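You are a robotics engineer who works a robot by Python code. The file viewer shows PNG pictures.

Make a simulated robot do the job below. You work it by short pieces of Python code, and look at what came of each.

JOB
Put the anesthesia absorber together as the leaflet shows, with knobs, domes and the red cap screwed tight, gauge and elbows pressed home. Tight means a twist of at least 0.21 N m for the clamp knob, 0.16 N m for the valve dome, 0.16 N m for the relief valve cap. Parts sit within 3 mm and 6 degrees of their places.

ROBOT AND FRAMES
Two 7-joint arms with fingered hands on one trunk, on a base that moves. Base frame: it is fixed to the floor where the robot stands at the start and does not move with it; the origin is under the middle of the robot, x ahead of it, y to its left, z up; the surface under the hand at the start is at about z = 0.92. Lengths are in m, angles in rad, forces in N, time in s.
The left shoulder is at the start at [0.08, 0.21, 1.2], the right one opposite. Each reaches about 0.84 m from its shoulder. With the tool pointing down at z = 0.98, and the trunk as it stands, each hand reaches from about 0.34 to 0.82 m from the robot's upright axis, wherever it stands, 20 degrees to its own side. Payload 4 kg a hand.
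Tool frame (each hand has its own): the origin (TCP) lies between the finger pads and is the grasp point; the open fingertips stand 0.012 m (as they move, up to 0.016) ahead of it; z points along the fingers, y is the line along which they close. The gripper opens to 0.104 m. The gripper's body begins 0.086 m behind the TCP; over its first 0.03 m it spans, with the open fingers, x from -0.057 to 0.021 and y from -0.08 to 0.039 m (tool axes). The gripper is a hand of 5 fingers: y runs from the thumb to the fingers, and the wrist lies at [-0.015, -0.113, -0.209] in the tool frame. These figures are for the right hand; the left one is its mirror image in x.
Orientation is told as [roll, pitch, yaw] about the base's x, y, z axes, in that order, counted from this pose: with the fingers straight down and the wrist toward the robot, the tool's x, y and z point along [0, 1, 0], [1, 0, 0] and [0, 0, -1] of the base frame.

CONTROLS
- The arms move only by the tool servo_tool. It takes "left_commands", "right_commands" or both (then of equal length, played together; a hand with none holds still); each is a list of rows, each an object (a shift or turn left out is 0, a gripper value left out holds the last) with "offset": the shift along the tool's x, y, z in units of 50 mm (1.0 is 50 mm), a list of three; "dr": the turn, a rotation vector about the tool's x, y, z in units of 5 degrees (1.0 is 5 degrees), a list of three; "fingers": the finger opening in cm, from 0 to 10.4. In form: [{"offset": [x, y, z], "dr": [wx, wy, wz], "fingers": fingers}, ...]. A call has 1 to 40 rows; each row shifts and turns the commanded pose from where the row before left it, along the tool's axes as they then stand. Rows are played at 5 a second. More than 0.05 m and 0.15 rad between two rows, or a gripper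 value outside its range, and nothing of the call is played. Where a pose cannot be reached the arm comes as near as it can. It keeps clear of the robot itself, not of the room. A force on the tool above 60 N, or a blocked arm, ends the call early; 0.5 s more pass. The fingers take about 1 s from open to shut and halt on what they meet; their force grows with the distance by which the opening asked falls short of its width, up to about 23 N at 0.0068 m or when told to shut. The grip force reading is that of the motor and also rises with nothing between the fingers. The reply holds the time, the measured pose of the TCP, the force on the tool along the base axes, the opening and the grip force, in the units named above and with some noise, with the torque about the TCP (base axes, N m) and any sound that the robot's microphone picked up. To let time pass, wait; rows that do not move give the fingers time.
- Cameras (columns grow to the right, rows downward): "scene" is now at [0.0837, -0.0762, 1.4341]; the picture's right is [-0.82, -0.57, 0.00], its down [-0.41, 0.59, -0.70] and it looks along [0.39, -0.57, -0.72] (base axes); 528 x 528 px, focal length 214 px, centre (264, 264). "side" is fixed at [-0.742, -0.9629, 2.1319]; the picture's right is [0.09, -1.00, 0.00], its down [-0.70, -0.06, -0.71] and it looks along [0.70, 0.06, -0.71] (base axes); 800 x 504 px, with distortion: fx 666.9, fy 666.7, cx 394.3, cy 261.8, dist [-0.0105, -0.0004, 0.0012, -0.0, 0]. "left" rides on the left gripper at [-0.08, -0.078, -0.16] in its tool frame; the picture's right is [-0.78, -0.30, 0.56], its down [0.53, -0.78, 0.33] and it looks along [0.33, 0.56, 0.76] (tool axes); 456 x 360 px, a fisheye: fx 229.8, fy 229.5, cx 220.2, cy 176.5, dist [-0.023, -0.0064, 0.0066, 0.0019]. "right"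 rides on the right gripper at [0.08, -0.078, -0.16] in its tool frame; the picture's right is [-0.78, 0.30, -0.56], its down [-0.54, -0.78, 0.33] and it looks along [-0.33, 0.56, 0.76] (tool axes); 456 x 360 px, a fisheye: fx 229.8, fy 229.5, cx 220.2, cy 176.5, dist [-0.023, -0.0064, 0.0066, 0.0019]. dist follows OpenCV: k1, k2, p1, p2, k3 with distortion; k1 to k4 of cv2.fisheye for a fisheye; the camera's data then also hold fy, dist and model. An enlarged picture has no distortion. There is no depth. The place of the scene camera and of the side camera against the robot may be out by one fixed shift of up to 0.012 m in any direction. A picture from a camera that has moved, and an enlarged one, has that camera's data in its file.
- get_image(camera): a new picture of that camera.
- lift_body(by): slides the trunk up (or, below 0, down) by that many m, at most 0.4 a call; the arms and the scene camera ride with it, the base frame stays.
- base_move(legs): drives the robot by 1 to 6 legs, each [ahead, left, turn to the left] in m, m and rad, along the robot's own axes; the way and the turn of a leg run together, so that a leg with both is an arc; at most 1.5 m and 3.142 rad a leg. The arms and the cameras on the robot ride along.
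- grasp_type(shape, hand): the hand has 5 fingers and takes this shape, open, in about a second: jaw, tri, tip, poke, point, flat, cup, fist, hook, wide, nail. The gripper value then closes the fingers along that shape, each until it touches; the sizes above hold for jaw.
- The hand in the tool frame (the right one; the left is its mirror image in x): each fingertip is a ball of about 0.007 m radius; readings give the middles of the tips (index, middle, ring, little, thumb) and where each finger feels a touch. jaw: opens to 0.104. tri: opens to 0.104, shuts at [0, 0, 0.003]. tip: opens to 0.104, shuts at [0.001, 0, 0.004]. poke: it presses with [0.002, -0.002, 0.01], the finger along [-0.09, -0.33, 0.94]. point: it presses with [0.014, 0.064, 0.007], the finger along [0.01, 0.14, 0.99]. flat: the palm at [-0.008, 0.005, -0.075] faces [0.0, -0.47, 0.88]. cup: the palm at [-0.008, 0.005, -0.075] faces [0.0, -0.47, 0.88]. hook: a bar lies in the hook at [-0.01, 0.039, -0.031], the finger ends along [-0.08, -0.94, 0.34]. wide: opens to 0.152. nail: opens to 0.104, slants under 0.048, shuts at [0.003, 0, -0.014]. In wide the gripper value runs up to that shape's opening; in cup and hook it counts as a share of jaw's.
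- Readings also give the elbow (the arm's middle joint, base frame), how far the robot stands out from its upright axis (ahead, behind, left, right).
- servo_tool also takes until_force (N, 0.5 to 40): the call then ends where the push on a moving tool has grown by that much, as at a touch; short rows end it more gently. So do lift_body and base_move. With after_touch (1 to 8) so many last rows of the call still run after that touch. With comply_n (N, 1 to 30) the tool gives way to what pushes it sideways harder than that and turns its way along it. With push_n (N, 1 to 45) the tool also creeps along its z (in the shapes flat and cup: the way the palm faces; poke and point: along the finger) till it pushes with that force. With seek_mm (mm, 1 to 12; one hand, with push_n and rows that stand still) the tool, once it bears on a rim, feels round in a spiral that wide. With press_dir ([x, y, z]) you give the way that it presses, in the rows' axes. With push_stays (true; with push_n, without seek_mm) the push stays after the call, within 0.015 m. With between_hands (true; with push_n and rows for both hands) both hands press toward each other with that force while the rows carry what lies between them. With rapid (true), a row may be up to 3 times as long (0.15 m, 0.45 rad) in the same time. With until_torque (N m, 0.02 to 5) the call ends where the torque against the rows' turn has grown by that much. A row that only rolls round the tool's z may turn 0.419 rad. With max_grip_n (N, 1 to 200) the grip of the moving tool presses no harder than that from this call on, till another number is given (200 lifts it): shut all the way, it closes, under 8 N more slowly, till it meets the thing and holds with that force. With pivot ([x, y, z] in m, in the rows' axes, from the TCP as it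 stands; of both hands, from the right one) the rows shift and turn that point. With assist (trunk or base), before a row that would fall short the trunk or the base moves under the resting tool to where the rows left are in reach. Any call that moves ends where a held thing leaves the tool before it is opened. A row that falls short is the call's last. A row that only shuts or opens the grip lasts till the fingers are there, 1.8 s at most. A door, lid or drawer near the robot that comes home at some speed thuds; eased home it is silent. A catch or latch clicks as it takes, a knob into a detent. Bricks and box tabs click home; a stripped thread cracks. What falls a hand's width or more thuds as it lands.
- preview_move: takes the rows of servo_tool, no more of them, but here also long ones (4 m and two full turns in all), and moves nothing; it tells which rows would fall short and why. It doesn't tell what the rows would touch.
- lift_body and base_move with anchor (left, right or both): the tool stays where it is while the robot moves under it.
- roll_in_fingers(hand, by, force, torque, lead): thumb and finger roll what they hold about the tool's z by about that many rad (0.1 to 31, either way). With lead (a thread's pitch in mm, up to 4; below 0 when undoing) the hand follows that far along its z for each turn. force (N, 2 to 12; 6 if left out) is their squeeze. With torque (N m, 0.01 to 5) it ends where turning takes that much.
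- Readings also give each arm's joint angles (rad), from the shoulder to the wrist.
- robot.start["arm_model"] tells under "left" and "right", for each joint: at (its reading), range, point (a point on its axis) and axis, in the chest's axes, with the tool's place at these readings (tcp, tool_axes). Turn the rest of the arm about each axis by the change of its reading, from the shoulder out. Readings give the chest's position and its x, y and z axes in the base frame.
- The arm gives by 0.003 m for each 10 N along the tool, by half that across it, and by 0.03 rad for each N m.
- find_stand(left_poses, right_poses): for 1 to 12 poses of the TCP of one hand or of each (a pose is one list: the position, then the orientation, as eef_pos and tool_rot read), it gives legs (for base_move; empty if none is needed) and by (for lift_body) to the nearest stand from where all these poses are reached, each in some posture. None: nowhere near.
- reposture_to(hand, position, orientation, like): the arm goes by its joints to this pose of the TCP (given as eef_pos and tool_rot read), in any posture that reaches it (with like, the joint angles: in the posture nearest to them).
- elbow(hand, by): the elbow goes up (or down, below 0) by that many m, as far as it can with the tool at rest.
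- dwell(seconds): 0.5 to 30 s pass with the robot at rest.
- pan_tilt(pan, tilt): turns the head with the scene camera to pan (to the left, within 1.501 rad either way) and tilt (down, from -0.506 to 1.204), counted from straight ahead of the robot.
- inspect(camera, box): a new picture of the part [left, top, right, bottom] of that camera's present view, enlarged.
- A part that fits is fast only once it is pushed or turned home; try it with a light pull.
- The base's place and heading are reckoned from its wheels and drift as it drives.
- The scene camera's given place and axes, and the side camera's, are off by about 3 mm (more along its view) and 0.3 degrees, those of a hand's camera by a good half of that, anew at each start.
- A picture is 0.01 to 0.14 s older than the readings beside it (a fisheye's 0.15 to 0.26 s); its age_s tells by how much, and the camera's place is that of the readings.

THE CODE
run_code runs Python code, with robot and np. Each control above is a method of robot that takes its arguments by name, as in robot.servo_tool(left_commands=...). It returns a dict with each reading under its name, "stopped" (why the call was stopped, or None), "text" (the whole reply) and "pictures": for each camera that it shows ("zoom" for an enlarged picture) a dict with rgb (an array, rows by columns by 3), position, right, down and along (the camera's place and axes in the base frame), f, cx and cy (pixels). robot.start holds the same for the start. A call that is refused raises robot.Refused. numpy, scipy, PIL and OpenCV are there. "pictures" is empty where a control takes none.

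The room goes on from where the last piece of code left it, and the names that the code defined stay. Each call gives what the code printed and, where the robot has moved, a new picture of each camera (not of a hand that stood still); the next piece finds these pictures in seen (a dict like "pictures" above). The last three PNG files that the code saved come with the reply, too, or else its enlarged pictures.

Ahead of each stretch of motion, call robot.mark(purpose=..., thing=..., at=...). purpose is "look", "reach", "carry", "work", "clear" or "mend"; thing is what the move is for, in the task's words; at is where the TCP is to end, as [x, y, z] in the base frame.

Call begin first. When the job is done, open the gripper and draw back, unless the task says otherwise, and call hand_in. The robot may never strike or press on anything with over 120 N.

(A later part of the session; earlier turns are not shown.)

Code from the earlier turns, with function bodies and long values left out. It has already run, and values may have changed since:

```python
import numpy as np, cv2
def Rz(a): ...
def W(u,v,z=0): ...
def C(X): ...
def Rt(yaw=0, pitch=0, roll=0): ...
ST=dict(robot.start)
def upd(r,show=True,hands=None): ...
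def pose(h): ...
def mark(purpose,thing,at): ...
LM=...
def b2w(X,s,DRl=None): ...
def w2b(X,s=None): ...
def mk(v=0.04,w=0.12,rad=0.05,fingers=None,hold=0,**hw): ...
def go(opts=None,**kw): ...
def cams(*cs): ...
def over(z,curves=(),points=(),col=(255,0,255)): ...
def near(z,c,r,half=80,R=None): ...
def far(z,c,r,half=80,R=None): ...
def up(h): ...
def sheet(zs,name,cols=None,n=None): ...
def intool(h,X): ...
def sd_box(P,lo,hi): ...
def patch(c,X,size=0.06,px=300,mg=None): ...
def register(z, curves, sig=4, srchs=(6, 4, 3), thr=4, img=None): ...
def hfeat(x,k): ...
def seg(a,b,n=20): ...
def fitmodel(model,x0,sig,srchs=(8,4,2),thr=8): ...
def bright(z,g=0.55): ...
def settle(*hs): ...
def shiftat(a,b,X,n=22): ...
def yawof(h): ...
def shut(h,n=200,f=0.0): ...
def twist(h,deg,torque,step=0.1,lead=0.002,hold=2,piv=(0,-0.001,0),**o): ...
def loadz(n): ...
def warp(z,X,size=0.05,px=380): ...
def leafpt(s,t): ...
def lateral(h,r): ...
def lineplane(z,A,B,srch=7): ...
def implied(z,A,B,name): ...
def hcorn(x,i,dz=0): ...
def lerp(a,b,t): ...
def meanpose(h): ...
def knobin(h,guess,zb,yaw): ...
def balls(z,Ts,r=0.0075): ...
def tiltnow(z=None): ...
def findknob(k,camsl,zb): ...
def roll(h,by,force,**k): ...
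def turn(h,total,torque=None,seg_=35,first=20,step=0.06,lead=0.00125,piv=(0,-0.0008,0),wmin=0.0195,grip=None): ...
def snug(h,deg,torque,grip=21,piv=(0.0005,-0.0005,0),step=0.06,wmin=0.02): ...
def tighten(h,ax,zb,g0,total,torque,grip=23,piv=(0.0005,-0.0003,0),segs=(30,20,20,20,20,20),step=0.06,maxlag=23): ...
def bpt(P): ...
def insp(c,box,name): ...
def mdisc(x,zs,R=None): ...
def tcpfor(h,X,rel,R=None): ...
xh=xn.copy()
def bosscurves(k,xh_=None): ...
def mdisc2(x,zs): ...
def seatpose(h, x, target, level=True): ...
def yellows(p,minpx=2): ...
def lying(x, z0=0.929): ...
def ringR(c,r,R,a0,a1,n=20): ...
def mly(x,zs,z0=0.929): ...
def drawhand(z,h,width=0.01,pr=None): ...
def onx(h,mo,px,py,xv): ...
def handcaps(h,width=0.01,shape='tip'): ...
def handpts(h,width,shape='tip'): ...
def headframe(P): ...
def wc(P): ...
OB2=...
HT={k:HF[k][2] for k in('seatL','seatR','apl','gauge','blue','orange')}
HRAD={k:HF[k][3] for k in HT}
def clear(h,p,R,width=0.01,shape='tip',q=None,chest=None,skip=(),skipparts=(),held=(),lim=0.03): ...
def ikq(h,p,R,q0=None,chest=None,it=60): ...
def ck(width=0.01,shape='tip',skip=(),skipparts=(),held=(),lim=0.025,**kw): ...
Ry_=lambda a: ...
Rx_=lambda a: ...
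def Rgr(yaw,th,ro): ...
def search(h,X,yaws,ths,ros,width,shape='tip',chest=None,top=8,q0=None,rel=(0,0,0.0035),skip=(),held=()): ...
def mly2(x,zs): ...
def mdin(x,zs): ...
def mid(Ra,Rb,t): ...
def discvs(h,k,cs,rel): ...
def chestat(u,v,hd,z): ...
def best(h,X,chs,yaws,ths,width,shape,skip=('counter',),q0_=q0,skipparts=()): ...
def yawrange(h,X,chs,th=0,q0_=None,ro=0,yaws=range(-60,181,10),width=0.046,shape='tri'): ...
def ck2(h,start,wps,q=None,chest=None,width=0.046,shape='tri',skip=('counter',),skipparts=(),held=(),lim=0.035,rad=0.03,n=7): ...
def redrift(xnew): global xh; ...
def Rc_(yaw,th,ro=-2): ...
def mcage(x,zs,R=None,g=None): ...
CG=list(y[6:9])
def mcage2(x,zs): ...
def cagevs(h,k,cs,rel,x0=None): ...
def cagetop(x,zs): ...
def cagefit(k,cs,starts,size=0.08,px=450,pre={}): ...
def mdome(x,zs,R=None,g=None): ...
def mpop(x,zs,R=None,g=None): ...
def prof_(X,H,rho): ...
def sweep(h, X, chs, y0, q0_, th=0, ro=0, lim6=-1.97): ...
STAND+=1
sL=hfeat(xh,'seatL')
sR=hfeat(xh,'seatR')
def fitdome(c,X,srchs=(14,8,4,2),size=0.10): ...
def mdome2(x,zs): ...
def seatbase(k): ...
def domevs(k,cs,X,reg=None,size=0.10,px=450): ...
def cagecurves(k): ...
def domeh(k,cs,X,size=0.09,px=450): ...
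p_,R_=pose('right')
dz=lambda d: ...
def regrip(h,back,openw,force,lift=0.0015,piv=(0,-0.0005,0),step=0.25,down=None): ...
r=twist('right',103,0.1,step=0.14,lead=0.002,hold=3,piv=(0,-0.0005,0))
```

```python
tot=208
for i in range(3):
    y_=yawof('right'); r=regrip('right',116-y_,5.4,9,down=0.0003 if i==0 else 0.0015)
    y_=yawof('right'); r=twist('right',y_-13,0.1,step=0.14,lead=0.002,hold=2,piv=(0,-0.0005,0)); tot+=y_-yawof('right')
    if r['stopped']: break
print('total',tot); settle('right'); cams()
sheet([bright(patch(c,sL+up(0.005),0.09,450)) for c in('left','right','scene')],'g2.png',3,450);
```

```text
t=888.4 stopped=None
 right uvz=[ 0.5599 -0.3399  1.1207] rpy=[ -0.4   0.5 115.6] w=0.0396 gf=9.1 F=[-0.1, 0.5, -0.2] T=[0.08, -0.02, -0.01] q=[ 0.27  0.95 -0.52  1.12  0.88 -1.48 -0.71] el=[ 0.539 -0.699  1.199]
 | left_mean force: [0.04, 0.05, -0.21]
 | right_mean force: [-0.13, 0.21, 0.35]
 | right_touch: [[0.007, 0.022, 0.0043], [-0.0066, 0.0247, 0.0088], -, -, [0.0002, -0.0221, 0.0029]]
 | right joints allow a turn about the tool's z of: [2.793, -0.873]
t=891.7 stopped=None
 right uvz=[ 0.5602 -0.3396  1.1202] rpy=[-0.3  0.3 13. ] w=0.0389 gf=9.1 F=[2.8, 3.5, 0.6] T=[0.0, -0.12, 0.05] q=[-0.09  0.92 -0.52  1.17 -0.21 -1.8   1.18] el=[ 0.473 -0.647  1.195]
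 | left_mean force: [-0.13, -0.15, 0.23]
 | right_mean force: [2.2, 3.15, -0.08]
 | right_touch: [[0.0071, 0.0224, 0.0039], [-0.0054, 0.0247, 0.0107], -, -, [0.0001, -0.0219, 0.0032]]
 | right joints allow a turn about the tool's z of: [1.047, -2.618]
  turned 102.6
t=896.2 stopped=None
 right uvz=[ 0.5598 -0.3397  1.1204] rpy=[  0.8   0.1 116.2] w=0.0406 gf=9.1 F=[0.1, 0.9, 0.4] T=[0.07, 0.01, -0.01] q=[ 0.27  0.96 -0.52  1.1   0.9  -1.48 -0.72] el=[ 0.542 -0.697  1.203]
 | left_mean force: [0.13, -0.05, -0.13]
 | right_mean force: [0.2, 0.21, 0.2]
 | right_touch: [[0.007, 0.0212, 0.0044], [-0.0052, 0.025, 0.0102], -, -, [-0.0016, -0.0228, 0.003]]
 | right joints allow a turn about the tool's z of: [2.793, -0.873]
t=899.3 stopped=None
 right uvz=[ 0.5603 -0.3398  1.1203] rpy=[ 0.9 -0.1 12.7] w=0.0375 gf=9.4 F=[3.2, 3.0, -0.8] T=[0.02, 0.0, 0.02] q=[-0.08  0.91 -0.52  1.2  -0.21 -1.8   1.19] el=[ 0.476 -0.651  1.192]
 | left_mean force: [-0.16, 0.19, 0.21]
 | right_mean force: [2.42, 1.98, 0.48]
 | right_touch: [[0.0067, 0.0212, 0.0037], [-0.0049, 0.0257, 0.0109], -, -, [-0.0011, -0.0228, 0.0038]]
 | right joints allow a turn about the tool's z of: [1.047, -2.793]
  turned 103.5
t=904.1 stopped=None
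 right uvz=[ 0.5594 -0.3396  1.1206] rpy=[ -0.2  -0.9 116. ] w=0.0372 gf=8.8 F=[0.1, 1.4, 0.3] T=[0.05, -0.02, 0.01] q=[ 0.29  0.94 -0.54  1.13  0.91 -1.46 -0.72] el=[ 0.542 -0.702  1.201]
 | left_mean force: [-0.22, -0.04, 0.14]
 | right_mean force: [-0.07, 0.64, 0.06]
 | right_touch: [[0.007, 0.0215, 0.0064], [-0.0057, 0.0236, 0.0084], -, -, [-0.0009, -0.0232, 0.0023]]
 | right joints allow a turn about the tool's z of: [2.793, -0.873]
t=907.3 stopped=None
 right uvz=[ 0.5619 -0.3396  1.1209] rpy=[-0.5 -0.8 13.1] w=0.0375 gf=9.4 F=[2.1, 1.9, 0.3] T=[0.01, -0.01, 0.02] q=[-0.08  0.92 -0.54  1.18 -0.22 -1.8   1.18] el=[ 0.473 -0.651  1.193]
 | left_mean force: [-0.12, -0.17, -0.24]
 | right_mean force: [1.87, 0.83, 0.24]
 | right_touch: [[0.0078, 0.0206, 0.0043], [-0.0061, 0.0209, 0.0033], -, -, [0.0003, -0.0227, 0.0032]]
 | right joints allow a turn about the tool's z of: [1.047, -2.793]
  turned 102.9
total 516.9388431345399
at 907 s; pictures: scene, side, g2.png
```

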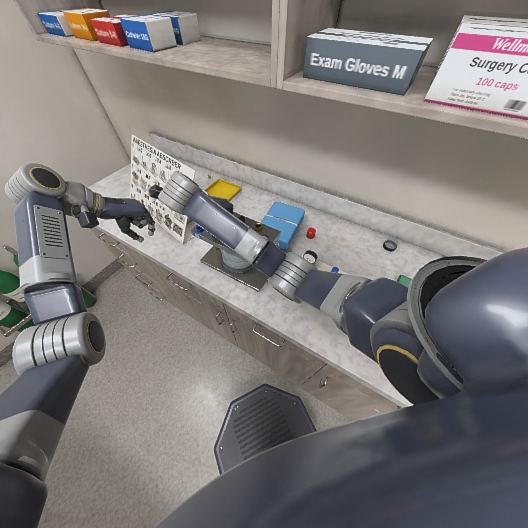

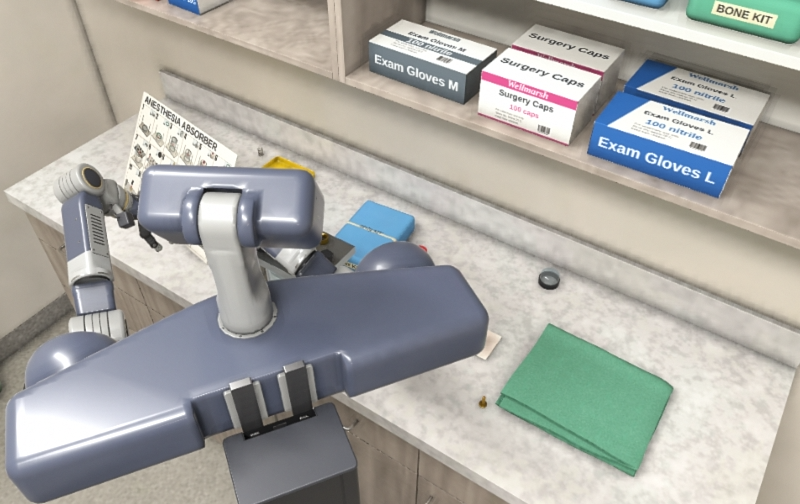

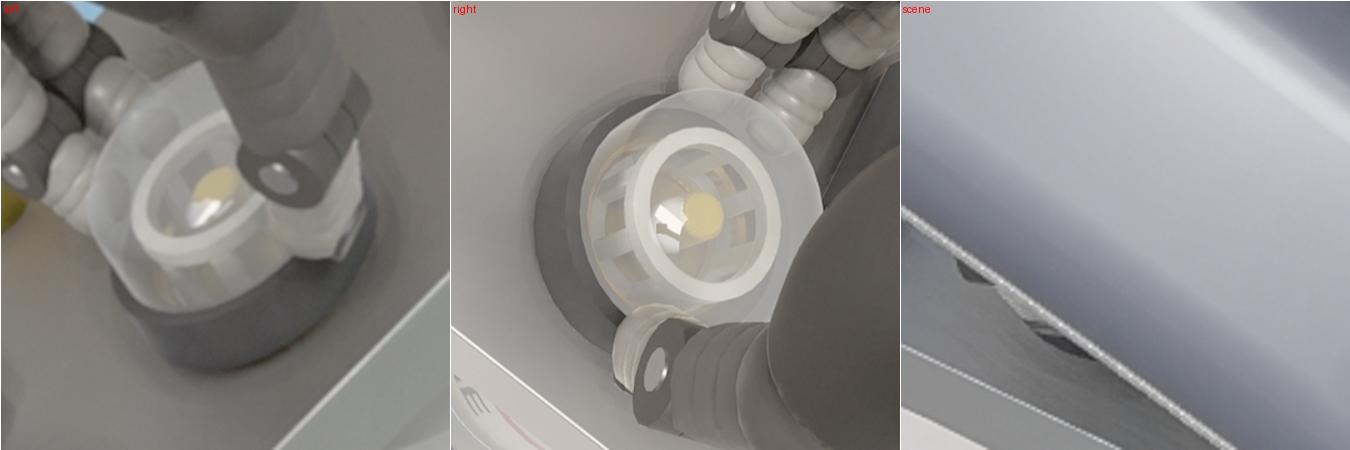

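```python
for i in range(4):
    y_=yawof('right'); r=regrip('right',118-y_,5.4,9)
    y_=yawof('right'); r=twist('right',y_-8,0.1,step=0.15,lead=0.0014,hold=1,piv=(0,-0.0005,0)); tot+=y_-yawof('right')
    if r['stopped']: break
print('total',tot); settle('right'); cams()
sheet([bright(patch(c,sL+up(0.005),0.09,450)) for c in('left','right','scene')],'g2.png',3,450);
```

```text
t=912.2 stopped=None
 right uvz=[ 0.5595 -0.3391  1.1215] rpy=[ -0.7   0.6 118.1] w=0.0373 gf=8.5 F=[-1.3, 0.9, 0.7] T=[0.03, 0.04, 0.04] q=[ 0.27  0.96 -0.53  1.1   0.9  -1.48 -0.75] el=[ 0.541 -0.693  1.204]
 | left_mean force: [0.04, 0.07, 0.15]
 | right_mean force: [-0.17, 0.65, 0.3]
 | right_touch: [[0.0076, 0.0211, 0.0037], [-0.0066, 0.0238, 0.0098], -, -, [-0.0012, -0.0233, 0.0031]]
 | right joints allow a turn about the tool's z of: [2.793, -0.873]
t=915.2 stopped=None
 right uvz=[ 0.561  -0.3403  1.1208] rpy=[-0.6  0.2  7.8] w=0.0363 gf=8.9 F=[2.7, 3.1, -0.2] T=[-0.04, -0.04, 0.04] q=[-0.1   0.95 -0.54  1.12 -0.21 -1.84  1.27] el=[ 0.472 -0.643  1.204]
 | right_touch: [[0.007, 0.0209, 0.0042], [-0.0058, 0.0245, 0.0098], -, -, [-0.0013, -0.0228, 0.0034]]
 | right joints allow a turn about the tool's z of: [0.873, -2.793]
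  turned 110.2
t=919.9 stopped=None
 right uvz=[ 0.5603 -0.3398  1.1199] rpy=[  0.6   0.7 118. ] w=0.0392 gf=9.3 F=[0.8, 1.2, 1.3] T=[0.02, 0.03, 0.05] q=[ 0.27  0.98 -0.52  1.08  0.92 -1.49 -0.75] el=[ 0.544 -0.694  1.206]
 | left_mean force: [0.01, -0.2, -0.22]
 | right_mean force: [0.15, 0.79, 0.09]
 | right_touch: [[0.0061, 0.0218, 0.0041], [-0.005, 0.0242, 0.0076], -, -, [0.0002, -0.0228, 0.0032]]
 | right joints allow a turn about the tool's z of: [2.793, -0.873]
t=923.0 stopped=None
 right uvz=[ 0.5596 -0.3397  1.1202] rpy=[0.8 0.8 8. ] w=0.0378 gf=8.9 F=[1.8, 0.7, 0.6] T=[0.01, 0.01, 0.01] q=[-0.1   0.94 -0.51  1.14 -0.21 -1.83  1.26] el=[ 0.47  -0.647  1.198]
 | right_touch: [[0.0077, 0.0207, 0.0043], [-0.006, 0.0225, 0.0045], -, -, [0.001, -0.0228, 0.0034]]
 | right joints allow a turn about the tool's z of: [1.047, -2.793]
  turned 110.1
t=927.4 stopped=None
 right uvz=[ 0.5598 -0.3389  1.1214] rpy=[  0.7  -1.  118. ] w=0.0386 gf=8.8 F=[0.0, 0.4, -0.7] T=[-0.02, -0.01, -0.02] q=[ 0.29  0.96 -0.53  1.09  0.95 -1.47 -0.76] el=[ 0.543 -0.699  1.207]
 | left_mean force: [0.05, -0.04, -0.07]
 | right_mean force: [0.17, 0.4, 0.36]
 | right_touch: [[0.0075, 0.0212, 0.0034], [-0.0068, 0.0214, 0.0045], -, -, [0.0009, -0.0233, 0.0027]]
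 | right joints allow a turn about the tool's z of: [2.967, -0.873]
t=930.4 stopped=None
 right uvz=[ 0.5601 -0.3392  1.1211] rpy=[ 0.6 -0.8  8.2] w=0.0378 gf=8.8 F=[2.0, 1.0, -0.6] T=[0.01, -0.02, 0.05] q=[-0.09  0.93 -0.55  1.15 -0.22 -1.83  1.28] el=[ 0.472 -0.646  1.198]
 | right_touch: [[0.0084, 0.021, 0.0044], [-0.0064, 0.0209, 0.004], -, -, [0.0008, -0.0234, 0.0034]]
 | right joints allow a turn about the tool's z of: [1.047, -2.793]
  turned 109.8
t=934.8 stopped=None
 right uvz=[ 0.5596 -0.3393  1.1214] rpy=[ -1.2  -0.5 117.9] w=0.0388 gf=8.8 F=[-1.0, -0.3, 0.5] T=[-0.01, 0.0, -0.03] q=[ 0.29  0.96 -0.55  1.12  0.92 -1.46 -0.75] el=[ 0.545 -0.701  1.202]
 | left_mean force: [0.36, -0.27, 0.12]
 | right_mean force: [-0.04, 0.38, 0.3]
 | right_touch: [[0.0072, 0.0203, 0.0038], [-0.0076, 0.0211, 0.0037], -, -, [-0.0004, -0.0224, 0.0028]]
 | right joints allow a turn about the tool's z of: [2.967, -0.873]
t=937.9 stopped=None
 right uvz=[ 0.56   -0.3391  1.1213] rpy=[-1.3 -0.5  8. ] w=0.037 gf=9.3 F=[2.5, 3.0, -0.6] T=[0.01, 0.0, 0.0] q=[-0.1   0.96 -0.55  1.11 -0.21 -1.84  1.27] el=[ 0.472 -0.645  1.204]
 | right_touch: [[0.0066, 0.0211, 0.0044], [-0.008, 0.0212, 0.0042], -, -, [0.0, -0.0221, 0.0037]]
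 | right joints allow a turn about the tool's z of: [0.873, -2.793]
  turned 109.8
total 956.9131340154992
at 938 s; pictures: scene, right, side, g2.png
```

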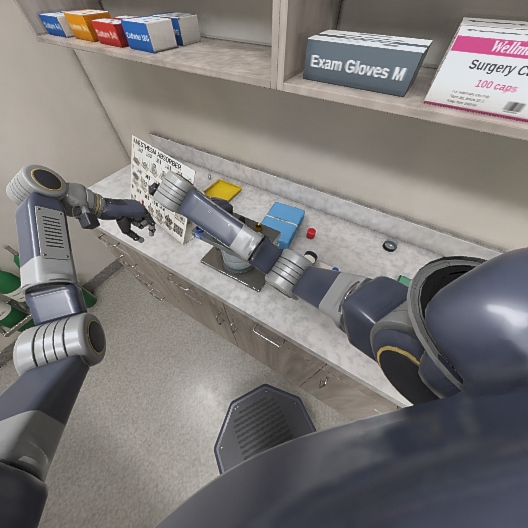

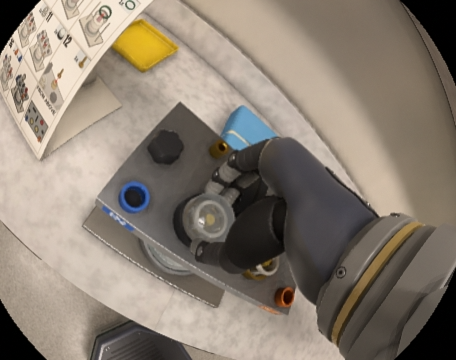

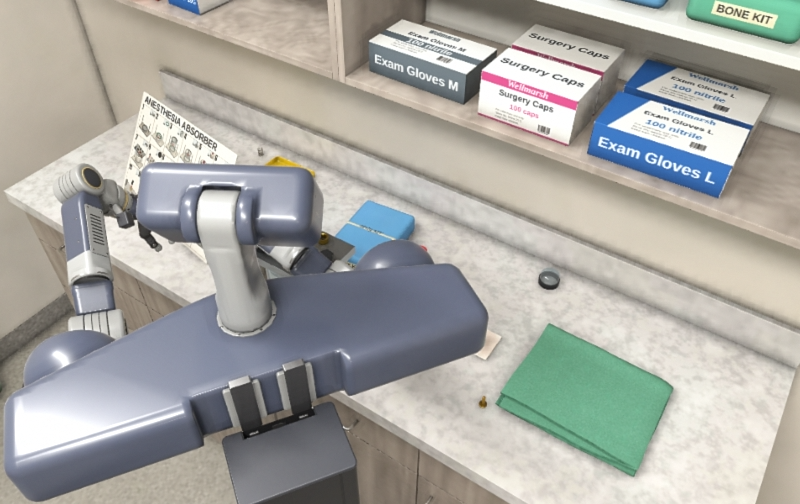

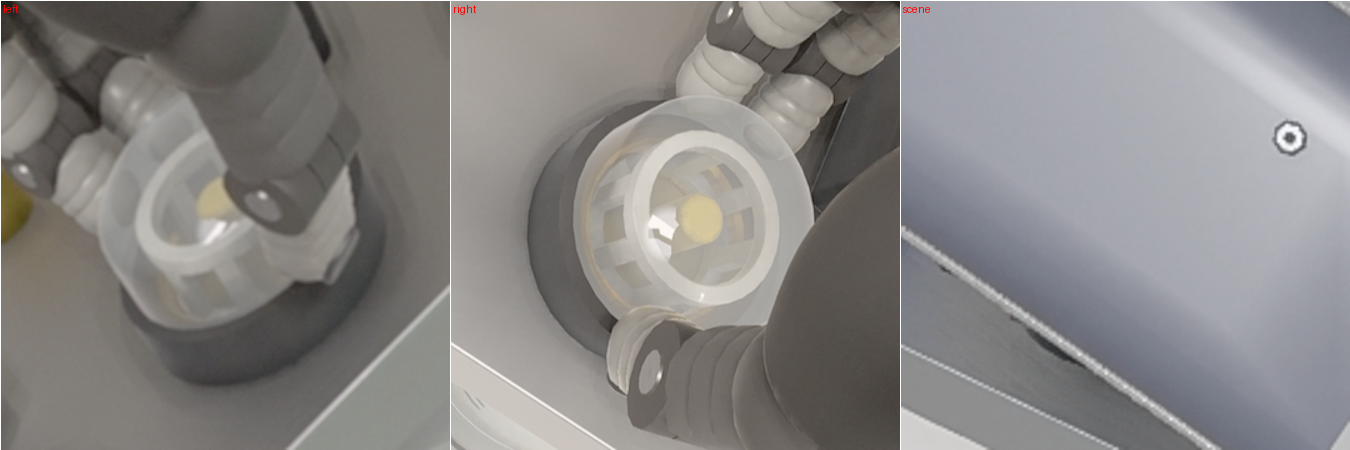

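```python
print(ST['chest position'])
xd=domeh('seatL',('left','right'),sL-up(0.010))
```

```text
[-0.2668, -0.7676, 1.3914]
  shift left [ 7.7 -6.4] (80, 0.25)
  shift right [ 9.2 -1.3] (127, 0.24)
dome-seat uvz mm [ -0.2   0.8 -11.1] tilt [ 0.8 -0.1] (228, 0.22) in tool [ 0.0013 -0.0006  0.0327]
at 938 s; pictures: g2.png
```

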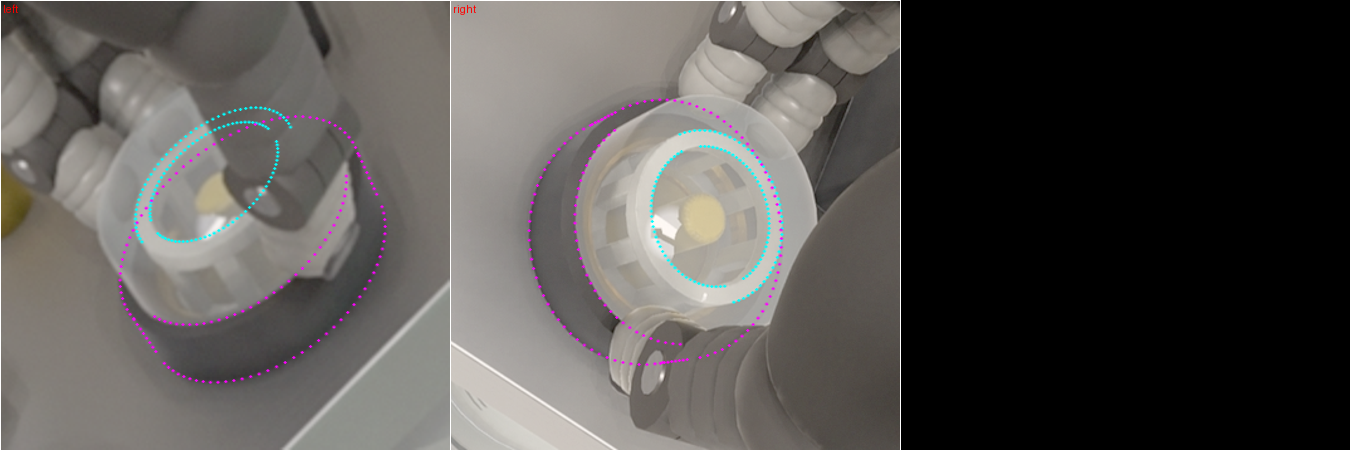

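```python
y_=yawof('right'); r=regrip('right',112-y_,5.4,10,down=0.0045)
y_=yawof('right'); r=twist('right',y_-8,0.1,step=0.1,lead=0.002,hold=2,piv=(0,-0.0005,0)); tot+=y_-yawof('right'); print(tot)
```

```text
Traceback (most recent call last):
  File "code274", line 1, in <module>
    y_=yawof('right'); r=regrip('right',112-y_,5.4,10,down=0.0045)
                         ~~~~~~^^^^^^^^^^^^^^^^^^^^^^^^^^^^^^^^^^^
  File "code270", line 10, in regrip
    r=robot.servo_tool(**{h+'_commands':rows},pivot=f(piv),max_grip_n=force); upd(r,hands=[h]); return r
Refused: row 9 steps farther than a row can; nothing moved
at 938 s; pictures: scene, side
```

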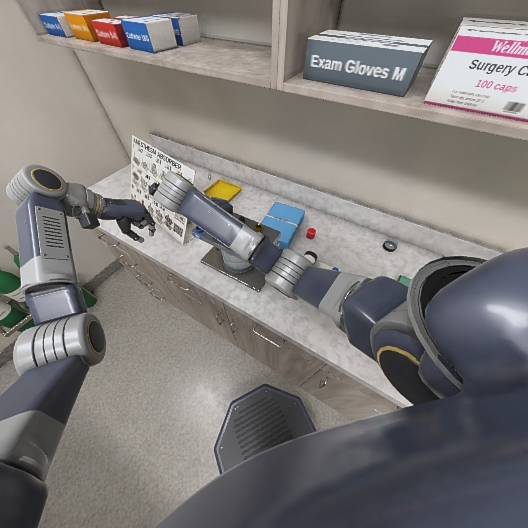

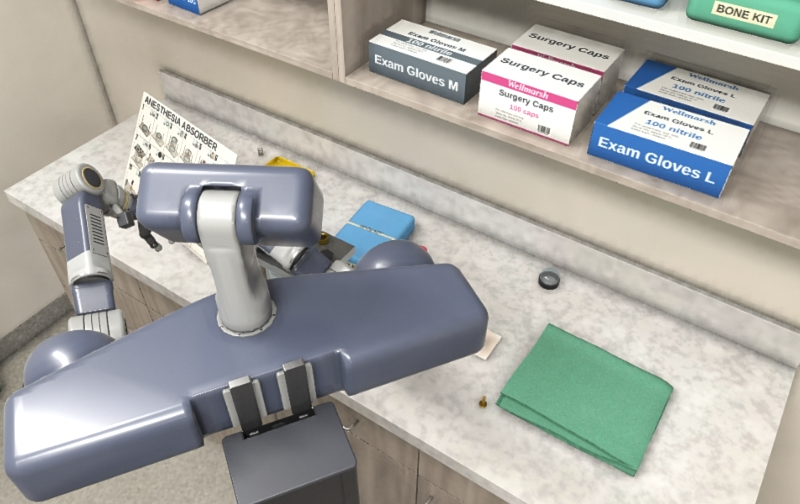

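```python
def regrip(h,back,openw,force,lift=0.0015,piv=(0,-0.0005,0),step=0.28,down=None,level=True,shift=None):
    p,R=pose(h); dzv=R.T@up(-1.0); n=int(np.ceil(np.radians(back)/step)); a=-np.radians(back)/n
    f=lambda v:[float(x) for x in v]; down=lift if down is None else down
    lv=np.cross([0,0,1],dzv)/np.radians(5) if level else np.zeros(3)
    rows=[{'offset':f(-dzv*lift/2/0.05),'fingers':openw},{'offset':f(-dzv*lift/2/0.05),'dr':f(lv)}]
    w_=np.ones(n); w_[0]=w_[-1]=0.6; w_*=n/w_.sum()
    rows+=[{'dr':[0.0,0.0,float(a*w_[i]/np.radians(5))]} for i in range(n)]
    d=np.array([0,0,down]) if shift is None else np.array([0,0,down])+(Rz(np.radians(back))@R).T@np.array(shift)
    rows+=[{'offset':f(d/0.05)},{'fingers':0.0}]
    r=robot.servo_tool(**{h+'_commands':rows},pivot=f(piv),max_grip_n=force); upd(r,hands=[h]); return r
y_=yawof('right'); r=regrip('right',112-y_,5.4,10,down=0.0045)
y_=yawof('right'); r=twist('right',y_-8,0.1,step=0.1,lead=0.002,hold=2,piv=(0,-0.0005,0)); tot+=y_-yawof('right'); print(tot)
```

```text
t=942.2 stopped=None
 right uvz=[ 0.5589 -0.3406  1.1181] rpy=[ -0.1   0.1 112.1] w=0.0408 gf=10.0 F=[-0.4, -0.2, 0.0] T=[0.02, 0.0, 0.02] q=[ 0.29  0.93 -0.55  1.15  0.86 -1.44 -0.64] el=[ 0.541 -0.702  1.198]
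 | right_touch: [[0.0072, 0.0214, 0.0044], [-0.0048, 0.0243, 0.0073], -, -, [0.0016, -0.0233, 0.0031]]
 | right joints allow a turn about the tool's z of: [2.793, -1.047]
t=946.9 stopped=None
 right uvz=[ 0.5599 -0.3397  1.1168] rpy=[-0.2  0.1  8.1] w=0.0387 gf=10.2 F=[0.6, 1.6, 0.1] T=[0.02, -0.07, 0.07] q=[-0.09  0.94 -0.55  1.12 -0.2  -1.83  1.28] el=[ 0.475 -0.645  1.2  ]
 | left_mean force: [0.06, 0.06, -0.03]
 | right_mean force: [0.52, 2.28, -0.03]
 | right_touch: [[0.0096, 0.0214, 0.0043], [-0.0057, 0.0248, 0.0094], -, -, [-0.0003, -0.0219, 0.0036]]
 | right joints allow a turn about the tool's z of: [0.873, -2.793]
  turned 104.0
1060.9049738317435
at 947 s; pictures: scene, right, side
```

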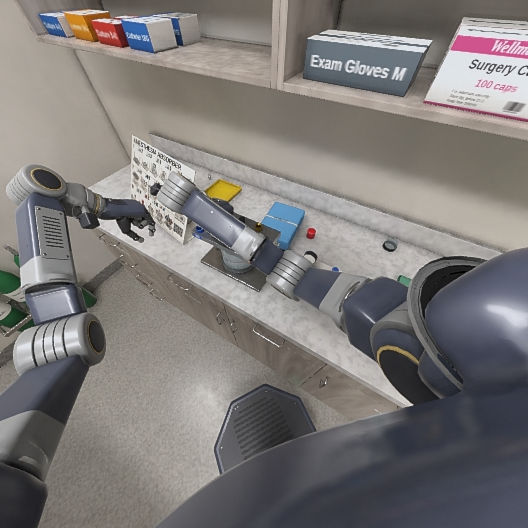

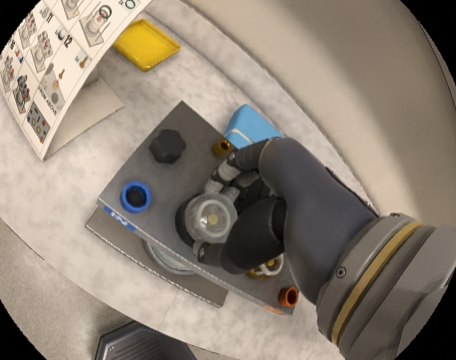

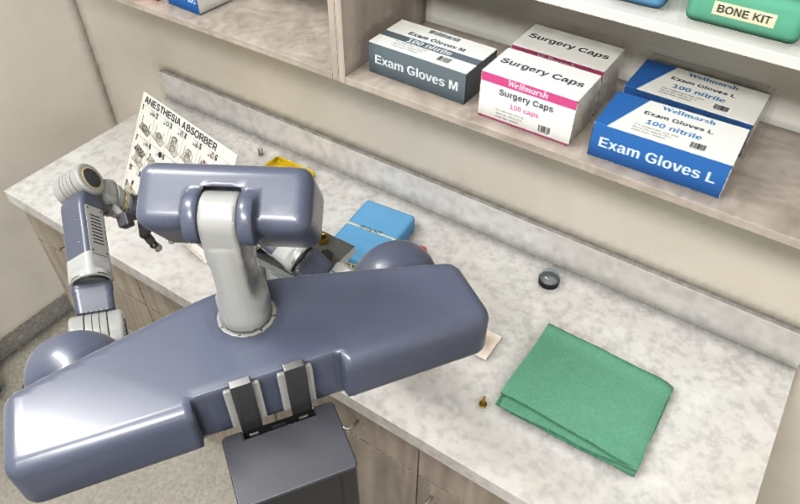

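```python
y_=yawof('right'); r=regrip('right',100-y_,5.4,14,down=0.001)
y_=yawof('right'); r=twist('right',y_-10,0.22,step=0.05,lead=0.002,hold=2,piv=(0,-0.0005,0)); tot+=y_-yawof('right'); print(tot); print(ST['right_fingertips'])
```

```text
t=951.3 stopped=None
 right uvz=[ 0.5583 -0.3402  1.1176] rpy=[ 0.3 -0.2 99.9] w=0.0379 gf=14.1 F=[0.0, 0.6, -0.1] T=[0.09, -0.04, 0.03] q=[ 0.3   0.88 -0.58  1.26  0.74 -1.4  -0.39] el=[ 0.535 -0.716  1.186]
 | right_touch: [[0.0078, 0.02, 0.0044], [-0.0044, 0.0235, 0.0098], -, -, [0.0004, -0.0216, 0.0028]]
 | right joints allow a turn about the tool's z of: [2.618, -1.222]
t=954.3 stopped=stopped in row 7 (right hand): the torque grew by the amount asked; the commanded pose is now the measured one
 right uvz=[ 0.5589 -0.3403  1.1174] rpy=[ 0.2 -0.3 82.5] w=0.0372 gf=13.8 F=[0.1, 0.6, -0.1] T=[0.0, 0.03, 0.27] q=[ 0.27  0.83 -0.59  1.36  0.51 -1.39 -0.04] el=[ 0.525 -0.715  1.179]
 | right_touch: [[0.0095, 0.021, 0.0042], [-0.0074, 0.0225, 0.0042], -, -, [0.0013, -0.023, 0.0025]]
 | right joints allow a turn about the tool's z of: [2.269, -1.571]
  turned 17.4
1078.3228908037206
[[0.0084, 0.026, 0.0034], [-0.0086, 0.0262, 0.0034], [-0.0249, -0.0042, -0.0652], [-0.037, -0.0065, -0.0709], [-0.0007, -0.0271, 0.0028]]
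at 954 s; pictures: scene, right, side
```

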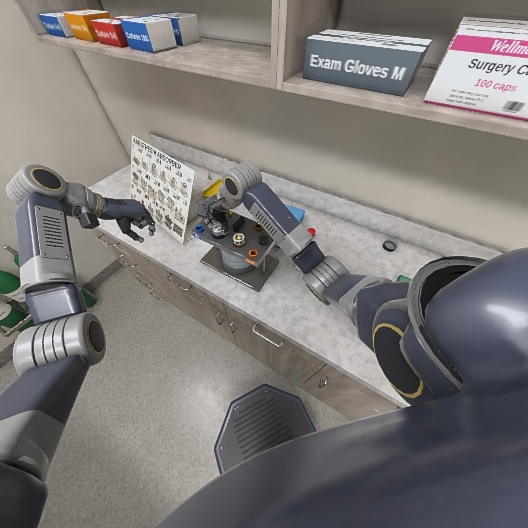

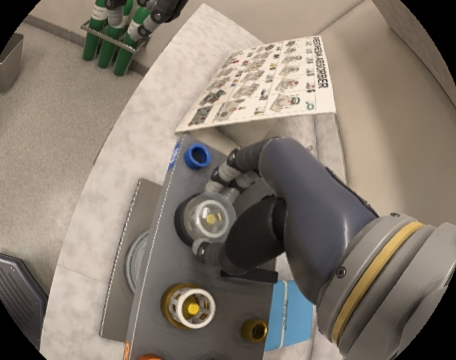

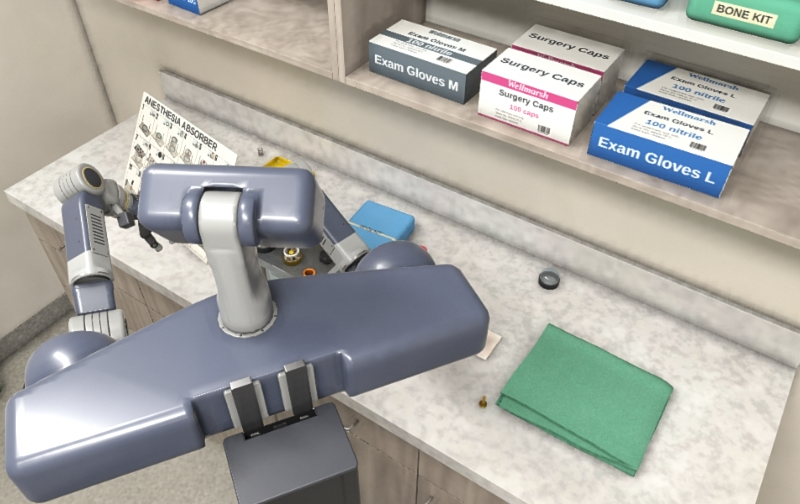

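```python
HT['seatL']=0.035; HRAD['seatL']=0.026
mark('clear','clear dome',pose('right')[0]+up(0.04))
r=robot.servo_tool(right_commands=[{'fingers':5.8},{'offset':[0,0,0]}]); upd(r,show=False)
settle('right'); p_,R_=pose('right'); d2=w2b(LM['d2'])+W(0.002,-0.0005,0)
OB2['splash']=lambda P:sd_box(wc(P),[1.039,-2,0],[1.5,1,1.02]); print(C(b2w(W(1.056,-0.86,0),STAND)))
for yaw in(-25,-10,5):
    Rg=Rt(yaw); gd=d2+up(0.026)
    WP=[(p_+up(0.045),R_),(W(0.66,-0.58,1.155),Rt(50)),(W(0.90,-0.82,1.04),Rt(yaw+8)),(gd+up(0.05),Rg),(gd+up(0.026),Rg)]
    ck2('right',pose('right'),WP+[(gd,Rg)],width=0.058,skip=('counter','b_seatL','head','can','wall'),rad=0.03)
```

```text
[ 1.0406 -0.8749  0.    ]
right ikerr 0.0000 q [ 1.03  0.91 -0.21  0.48 -0.24 -0.85  0.71] q6min -1.79 q4 0.48..1.99 q7min -0.03 [(('splash', 'index'), (0.0075, 0.93)), (('splash', 'tips'), (0.0117, 0.93)), (('knobL', 'index'), (0.0141, 0.0)), (('knobL', 'tips'), (0.0147, 0.0)), (('b_seatR', 'tips'), (0.0159, 0.0)), (('b_seatR', 'thumb'), (0.0165, 0.0)), (('b_blue', 'tips'), (0.0179, 0.0))]
right ikerr 0.0000 q [ 1.09  0.88 -0.19  0.54 -0.02 -0.78  0.28] q6min -1.79 q4 0.54..1.98 q7min -0.03 [(('splash', 'index'), (0.0066, 0.93)), (('splash', 'tips'), (0.0103, 0.93)), (('knobL', 'index'), (0.0141, 0.0)), (('knobL', 'tips'), (0.0147, 0.0)), (('b_seatR', 'tips'), (0.0159, 0.0)), (('b_seatR', 'thumb'), (0.0165, 0.0)), (('b_blue', 'tips'), (0.0179, 0.0))]
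right ikerr 0.0000 q [ 1.13  0.9  -0.17  0.5   0.24 -0.76 -0.18] q6min -1.79 q4 0.50..1.98 q7min -0.18 [(('splash', 'index'), (0.0075, 0.93)), (('splash', 'tips'), (0.0108, 0.93)), (('knobL', 'index'), (0.0141, 0.0)), (('knobL', 'tips'), (0.0147, 0.0)), (('b_seatR', 'tips'), (0.0159, 0.0)), (('b_seatR', 'thumb'), (0.0165, 0.0)), (('b_blue', 'tips'), (0.0179, 0.0))]
at 956 s; pictures: scene, right, side
```

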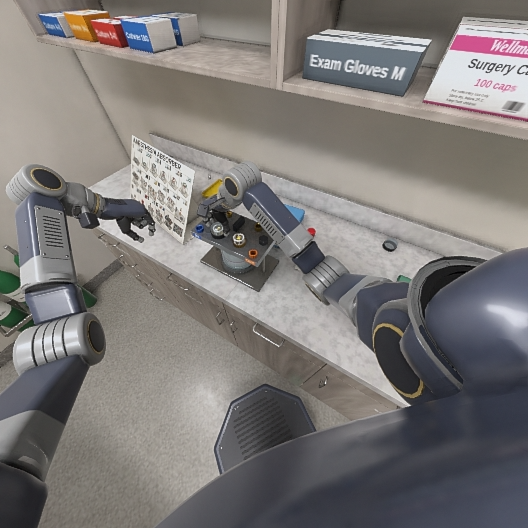

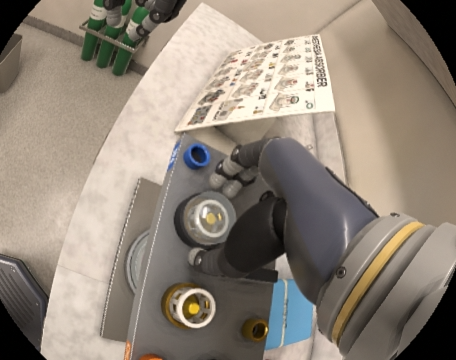

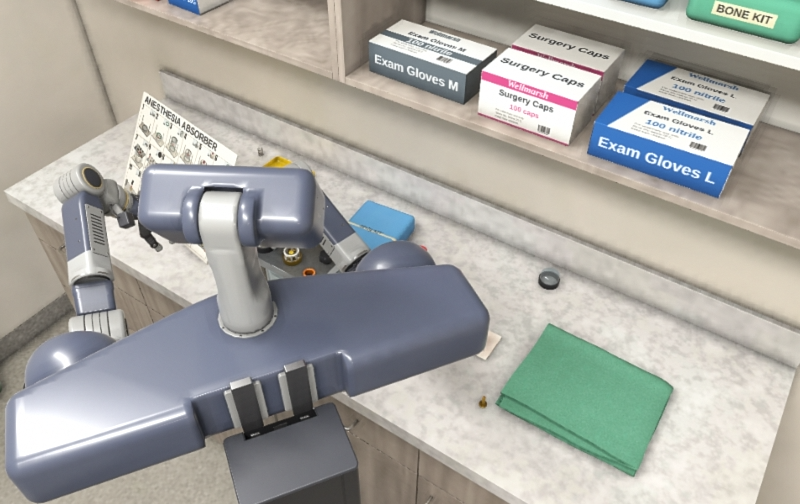

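```python
Rg=Rt(8); gd=d2+up(0.026)
WP=[(p_+up(0.045),R_),(W(0.66,-0.58,1.155),Rt(50)),(W(0.90,-0.82,1.04),Rt(15)),(gd+W(-0.018,0,0.05),Rg),(gd+W(-0.009,0,0.027),Rg)]
mark('reach','clear dome',gd)
r=go(right=WP,v=0.04,w=0.13,rad=0.03,hold=3); settle('right'); cams()
xa,za=fitdome('right',d2); z=patch('right',xa+up(0.015),0.10,450); xf,q=fitmodel(lambda x:mdome(x,[z]),xa,[0.004,0.004,0.004],srchs=(4,3,2),thr=5); print(C(xf),q,intool('right',xf))
zb_=patch('scene',d2+up(0.03),0.18,450); zc_=patch('right',d2+W(0.04,0,0.03),0.18,450)
sheet([za,bright(zb_),over(bright(zc_),[seg(W(1.056,-0.8,0.919),W(1.058,-0.92,0.919))])],'g2.png',3,450);
```

```text
t=961.8 stopped=None
 right uvz=[ 0.984  -0.8623  0.9703] rpy=[-0.2 -0.1  8. ] w=0.0577 gf=0.0 F=[0.2, 0.4, -0.6] T=[0.01, -0.02, 0.01] q=[ 1.16  0.84 -0.15  0.69  0.26 -0.89 -0.24] el=[ 0.568 -0.883  1.176]
 | left_mean force: [-0.04, -0.02, 0.04]
 | right_mean force: [-0.1, 0.03, -0.19]
 | right joints allow a turn about the tool's z of: [1.222, -0.524]
   right err uvz mm [ 0.1 -2.7 -1.7] deg [-0.15 -0.14  0.02]
right [ 0.9943 -0.8577  0.919 ] [1.4 2.  0. ] (136, 0.22)
[ 0.9941 -0.8576  0.9194] (135, 0.24) [0.0028 0.0106 0.0531]
at 962 s; pictures: scene, right, side, g2.png
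```

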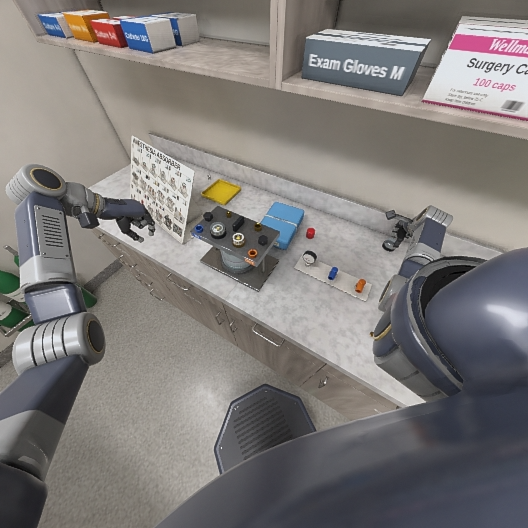

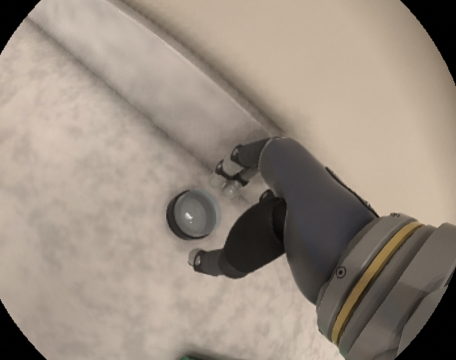

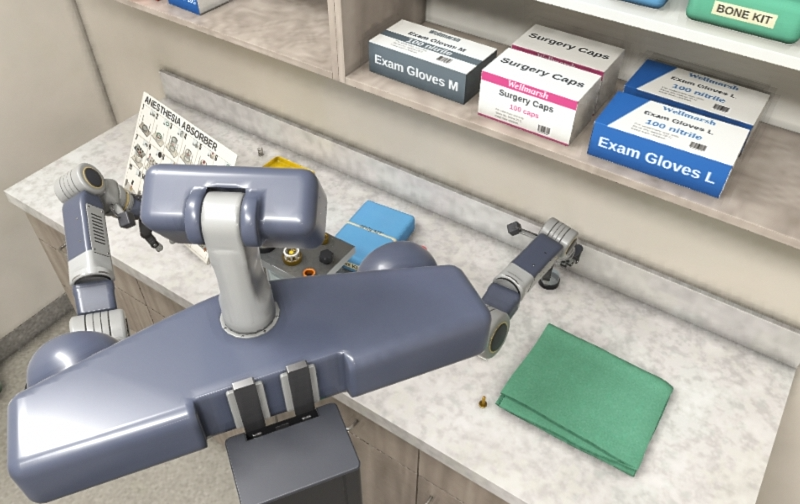

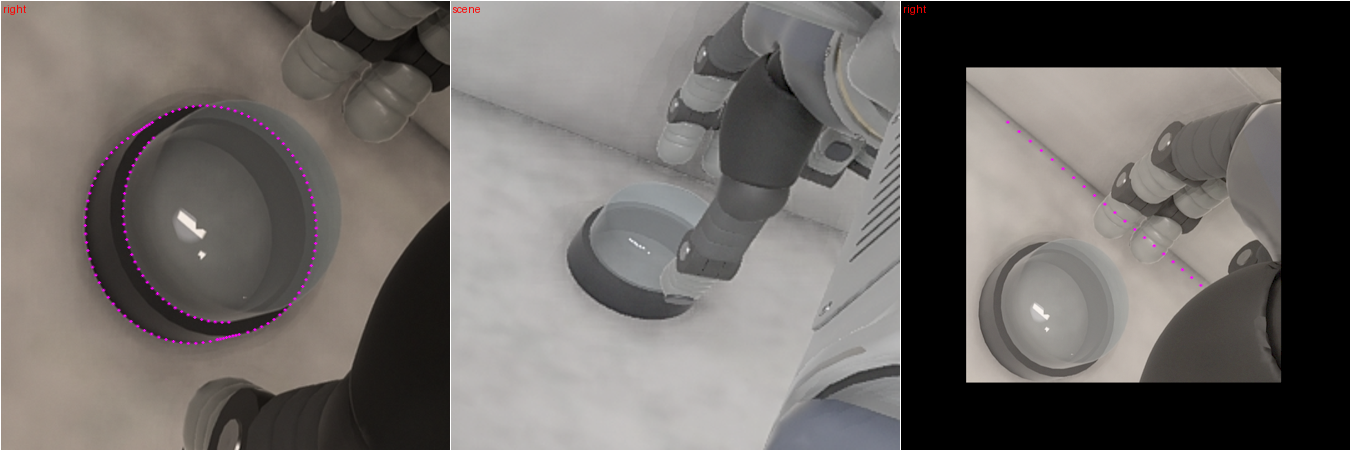

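```python
Rg=Rt(8); gd=xf+up(0.0268)
r=go({'until_force':4},right=[(gd+up(0.018),Rg),(gd,Rg)],v=0.007,rad=0.006,hold=2); settle('right'); print(intool('right',xf))
r=robot.servo_tool(right_commands=[{'fingers':0.0}],max_grip_n=8); upd(r,hands=['right']); settle('right'); cams()
xa2,za=fitdome('right',xf); print(intool('right',xa2))
sheet([bright(za),bright(patch('scene',xa+up(0.02),0.11,450))],'g2.png',3,450)
reld=intool('right',xa2); p_,R_=pose('right')
Rs_=Rt(140); hov=sR+up(0.021)-Rs_@reld
WP=[(p_+W(-0.01,0,0.05),R_),(W(0.86,-0.78,1.05),Rt(30)),(W(0.66,-0.58,1.16),Rt(95)),(hov+W(0.01,-0.02,0.025),Rt(135)),(hov,Rs_)]
hd_=[(reld+[0.022*np.cos(a),0.022*np.sin(a),-0.004],0.004) for a in np.arange(0,6.2,0.6)]
q=ck2('right',pose('right'),WP,held=hd_,width=0.044,skip=('counter','b_seatR','wall'),rad=0.035)
q=ck2('right',(hov,Rs_),[(hov-up(0.027),Rs_),(hov-up(0.028),Rt(80)),(hov-up(0.029),Rt(20))],q,width=0.054,skip=('counter','b_seatR','head','can'),rad=0.001)
cmd,pl=mk(right=WP,v=0.04,w=0.14,rad=0.035); t_=robot.preview_move(**cmd)['text']; print(t_[:200])
```

```text
t=964.0 stopped=None
 right uvz=[ 0.9935 -0.8557  0.9449] rpy=[0.2 0.2 8. ] w=0.0577 gf=0.0 F=[0.5, 0.1, -0.1] T=[0.02, 0.04, -0.02] q=[ 1.13  0.9  -0.14  0.5   0.28 -0.77 -0.27] el=[ 0.582 -0.879  1.188]
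 | left_mean force: [-0.26, -0.22, -0.27]
 | right_mean force: [0.05, 0.31, -0.11]
 | right joints allow a turn about the tool's z of: [0.873, -0.349]
   right err uvz mm [-0.6  1.9 -1.3] deg [ 0.2   0.2  -0.04]
[-0.0019  0.0003  0.0262]
t=965.2 stopped=None
 right uvz=[ 0.9935 -0.8559  0.9449] rpy=[0.2 0.2 8. ] w=0.0391 gf=5.1 F=[-0.4, 0.2, 0.3] T=[0.03, -0.01, -0.02] q=[ 1.13  0.9  -0.14  0.5   0.28 -0.77 -0.27] el=[ 0.582 -0.879  1.188]
 | left_mean force: [0.05, 0.14, 0.05]
 | right_mean force: [-0.01, -0.07, 0.17]
 | right_touch: [[0.0057, 0.0181, 0.0044], [-0.0078, 0.0223, 0.0082], -, -, [-0.0006, -0.0243, 0.0029]]
 | right joints allow a turn about the tool's z of: [0.873, -0.349]
right [ 0.9928 -0.8563  0.9194] [-1.3  1.3 -0. ] (87, 0.27)
[-0.0003 -0.0008  0.0263]
right ikerr 0.0000 q [ 0.42  0.97 -0.54  1.2   1.13 -1.78 -1.06] q6min -1.88 q4 0.49..1.74 q7min -1.06 [(('splash', 'index'), (0.0106, 0.0)), (('splash', 'tips'), (0.0163, 0.0)), (('splash', 'curl'), (0.0205, 0.0)), (('fin', 'held'), (0.0232, 0.98)), (('splash', 'palm'), (0.0252, 0.0)), (('knobR', 'held'), (0.0268, 0.79)), (('b_seatL', 'held'), (0.0278, 0.98))]
right ikerr 0.0000 q [ 0.11  0.7  -0.58  1.58 -0.2  -1.87  0.99] q6min -1.87 q4 1.19..1.71 q7min -1.10 [(('fin', 'tips'), (0.0027, 0.85)), (('fin', 'index'), (0.0032, 0.85)), (('b_seatL', 'index'), (0.0036, 0.5)), (('b_seatL', 'tips'), (0.0046, 0.5)), (('b_orange', 'tips'), (0.0194, 0.53)), (('knobR', 'tips'), (0.0202, 0.2)), (('knobR', 'thumb'), (0.021, 0.2))]
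every row is in reach
right fingertips at the last pose, as now bent (base frame): [[0.268, -0.621, 1.141], [0.284, -0.613, 1.141], [0.311, -0.638, 1.201], [0.322, -0.635, 1.208], [0.295, -0.668, 1.14
at 965 s; pictures: scene, right, side, g2.png
```

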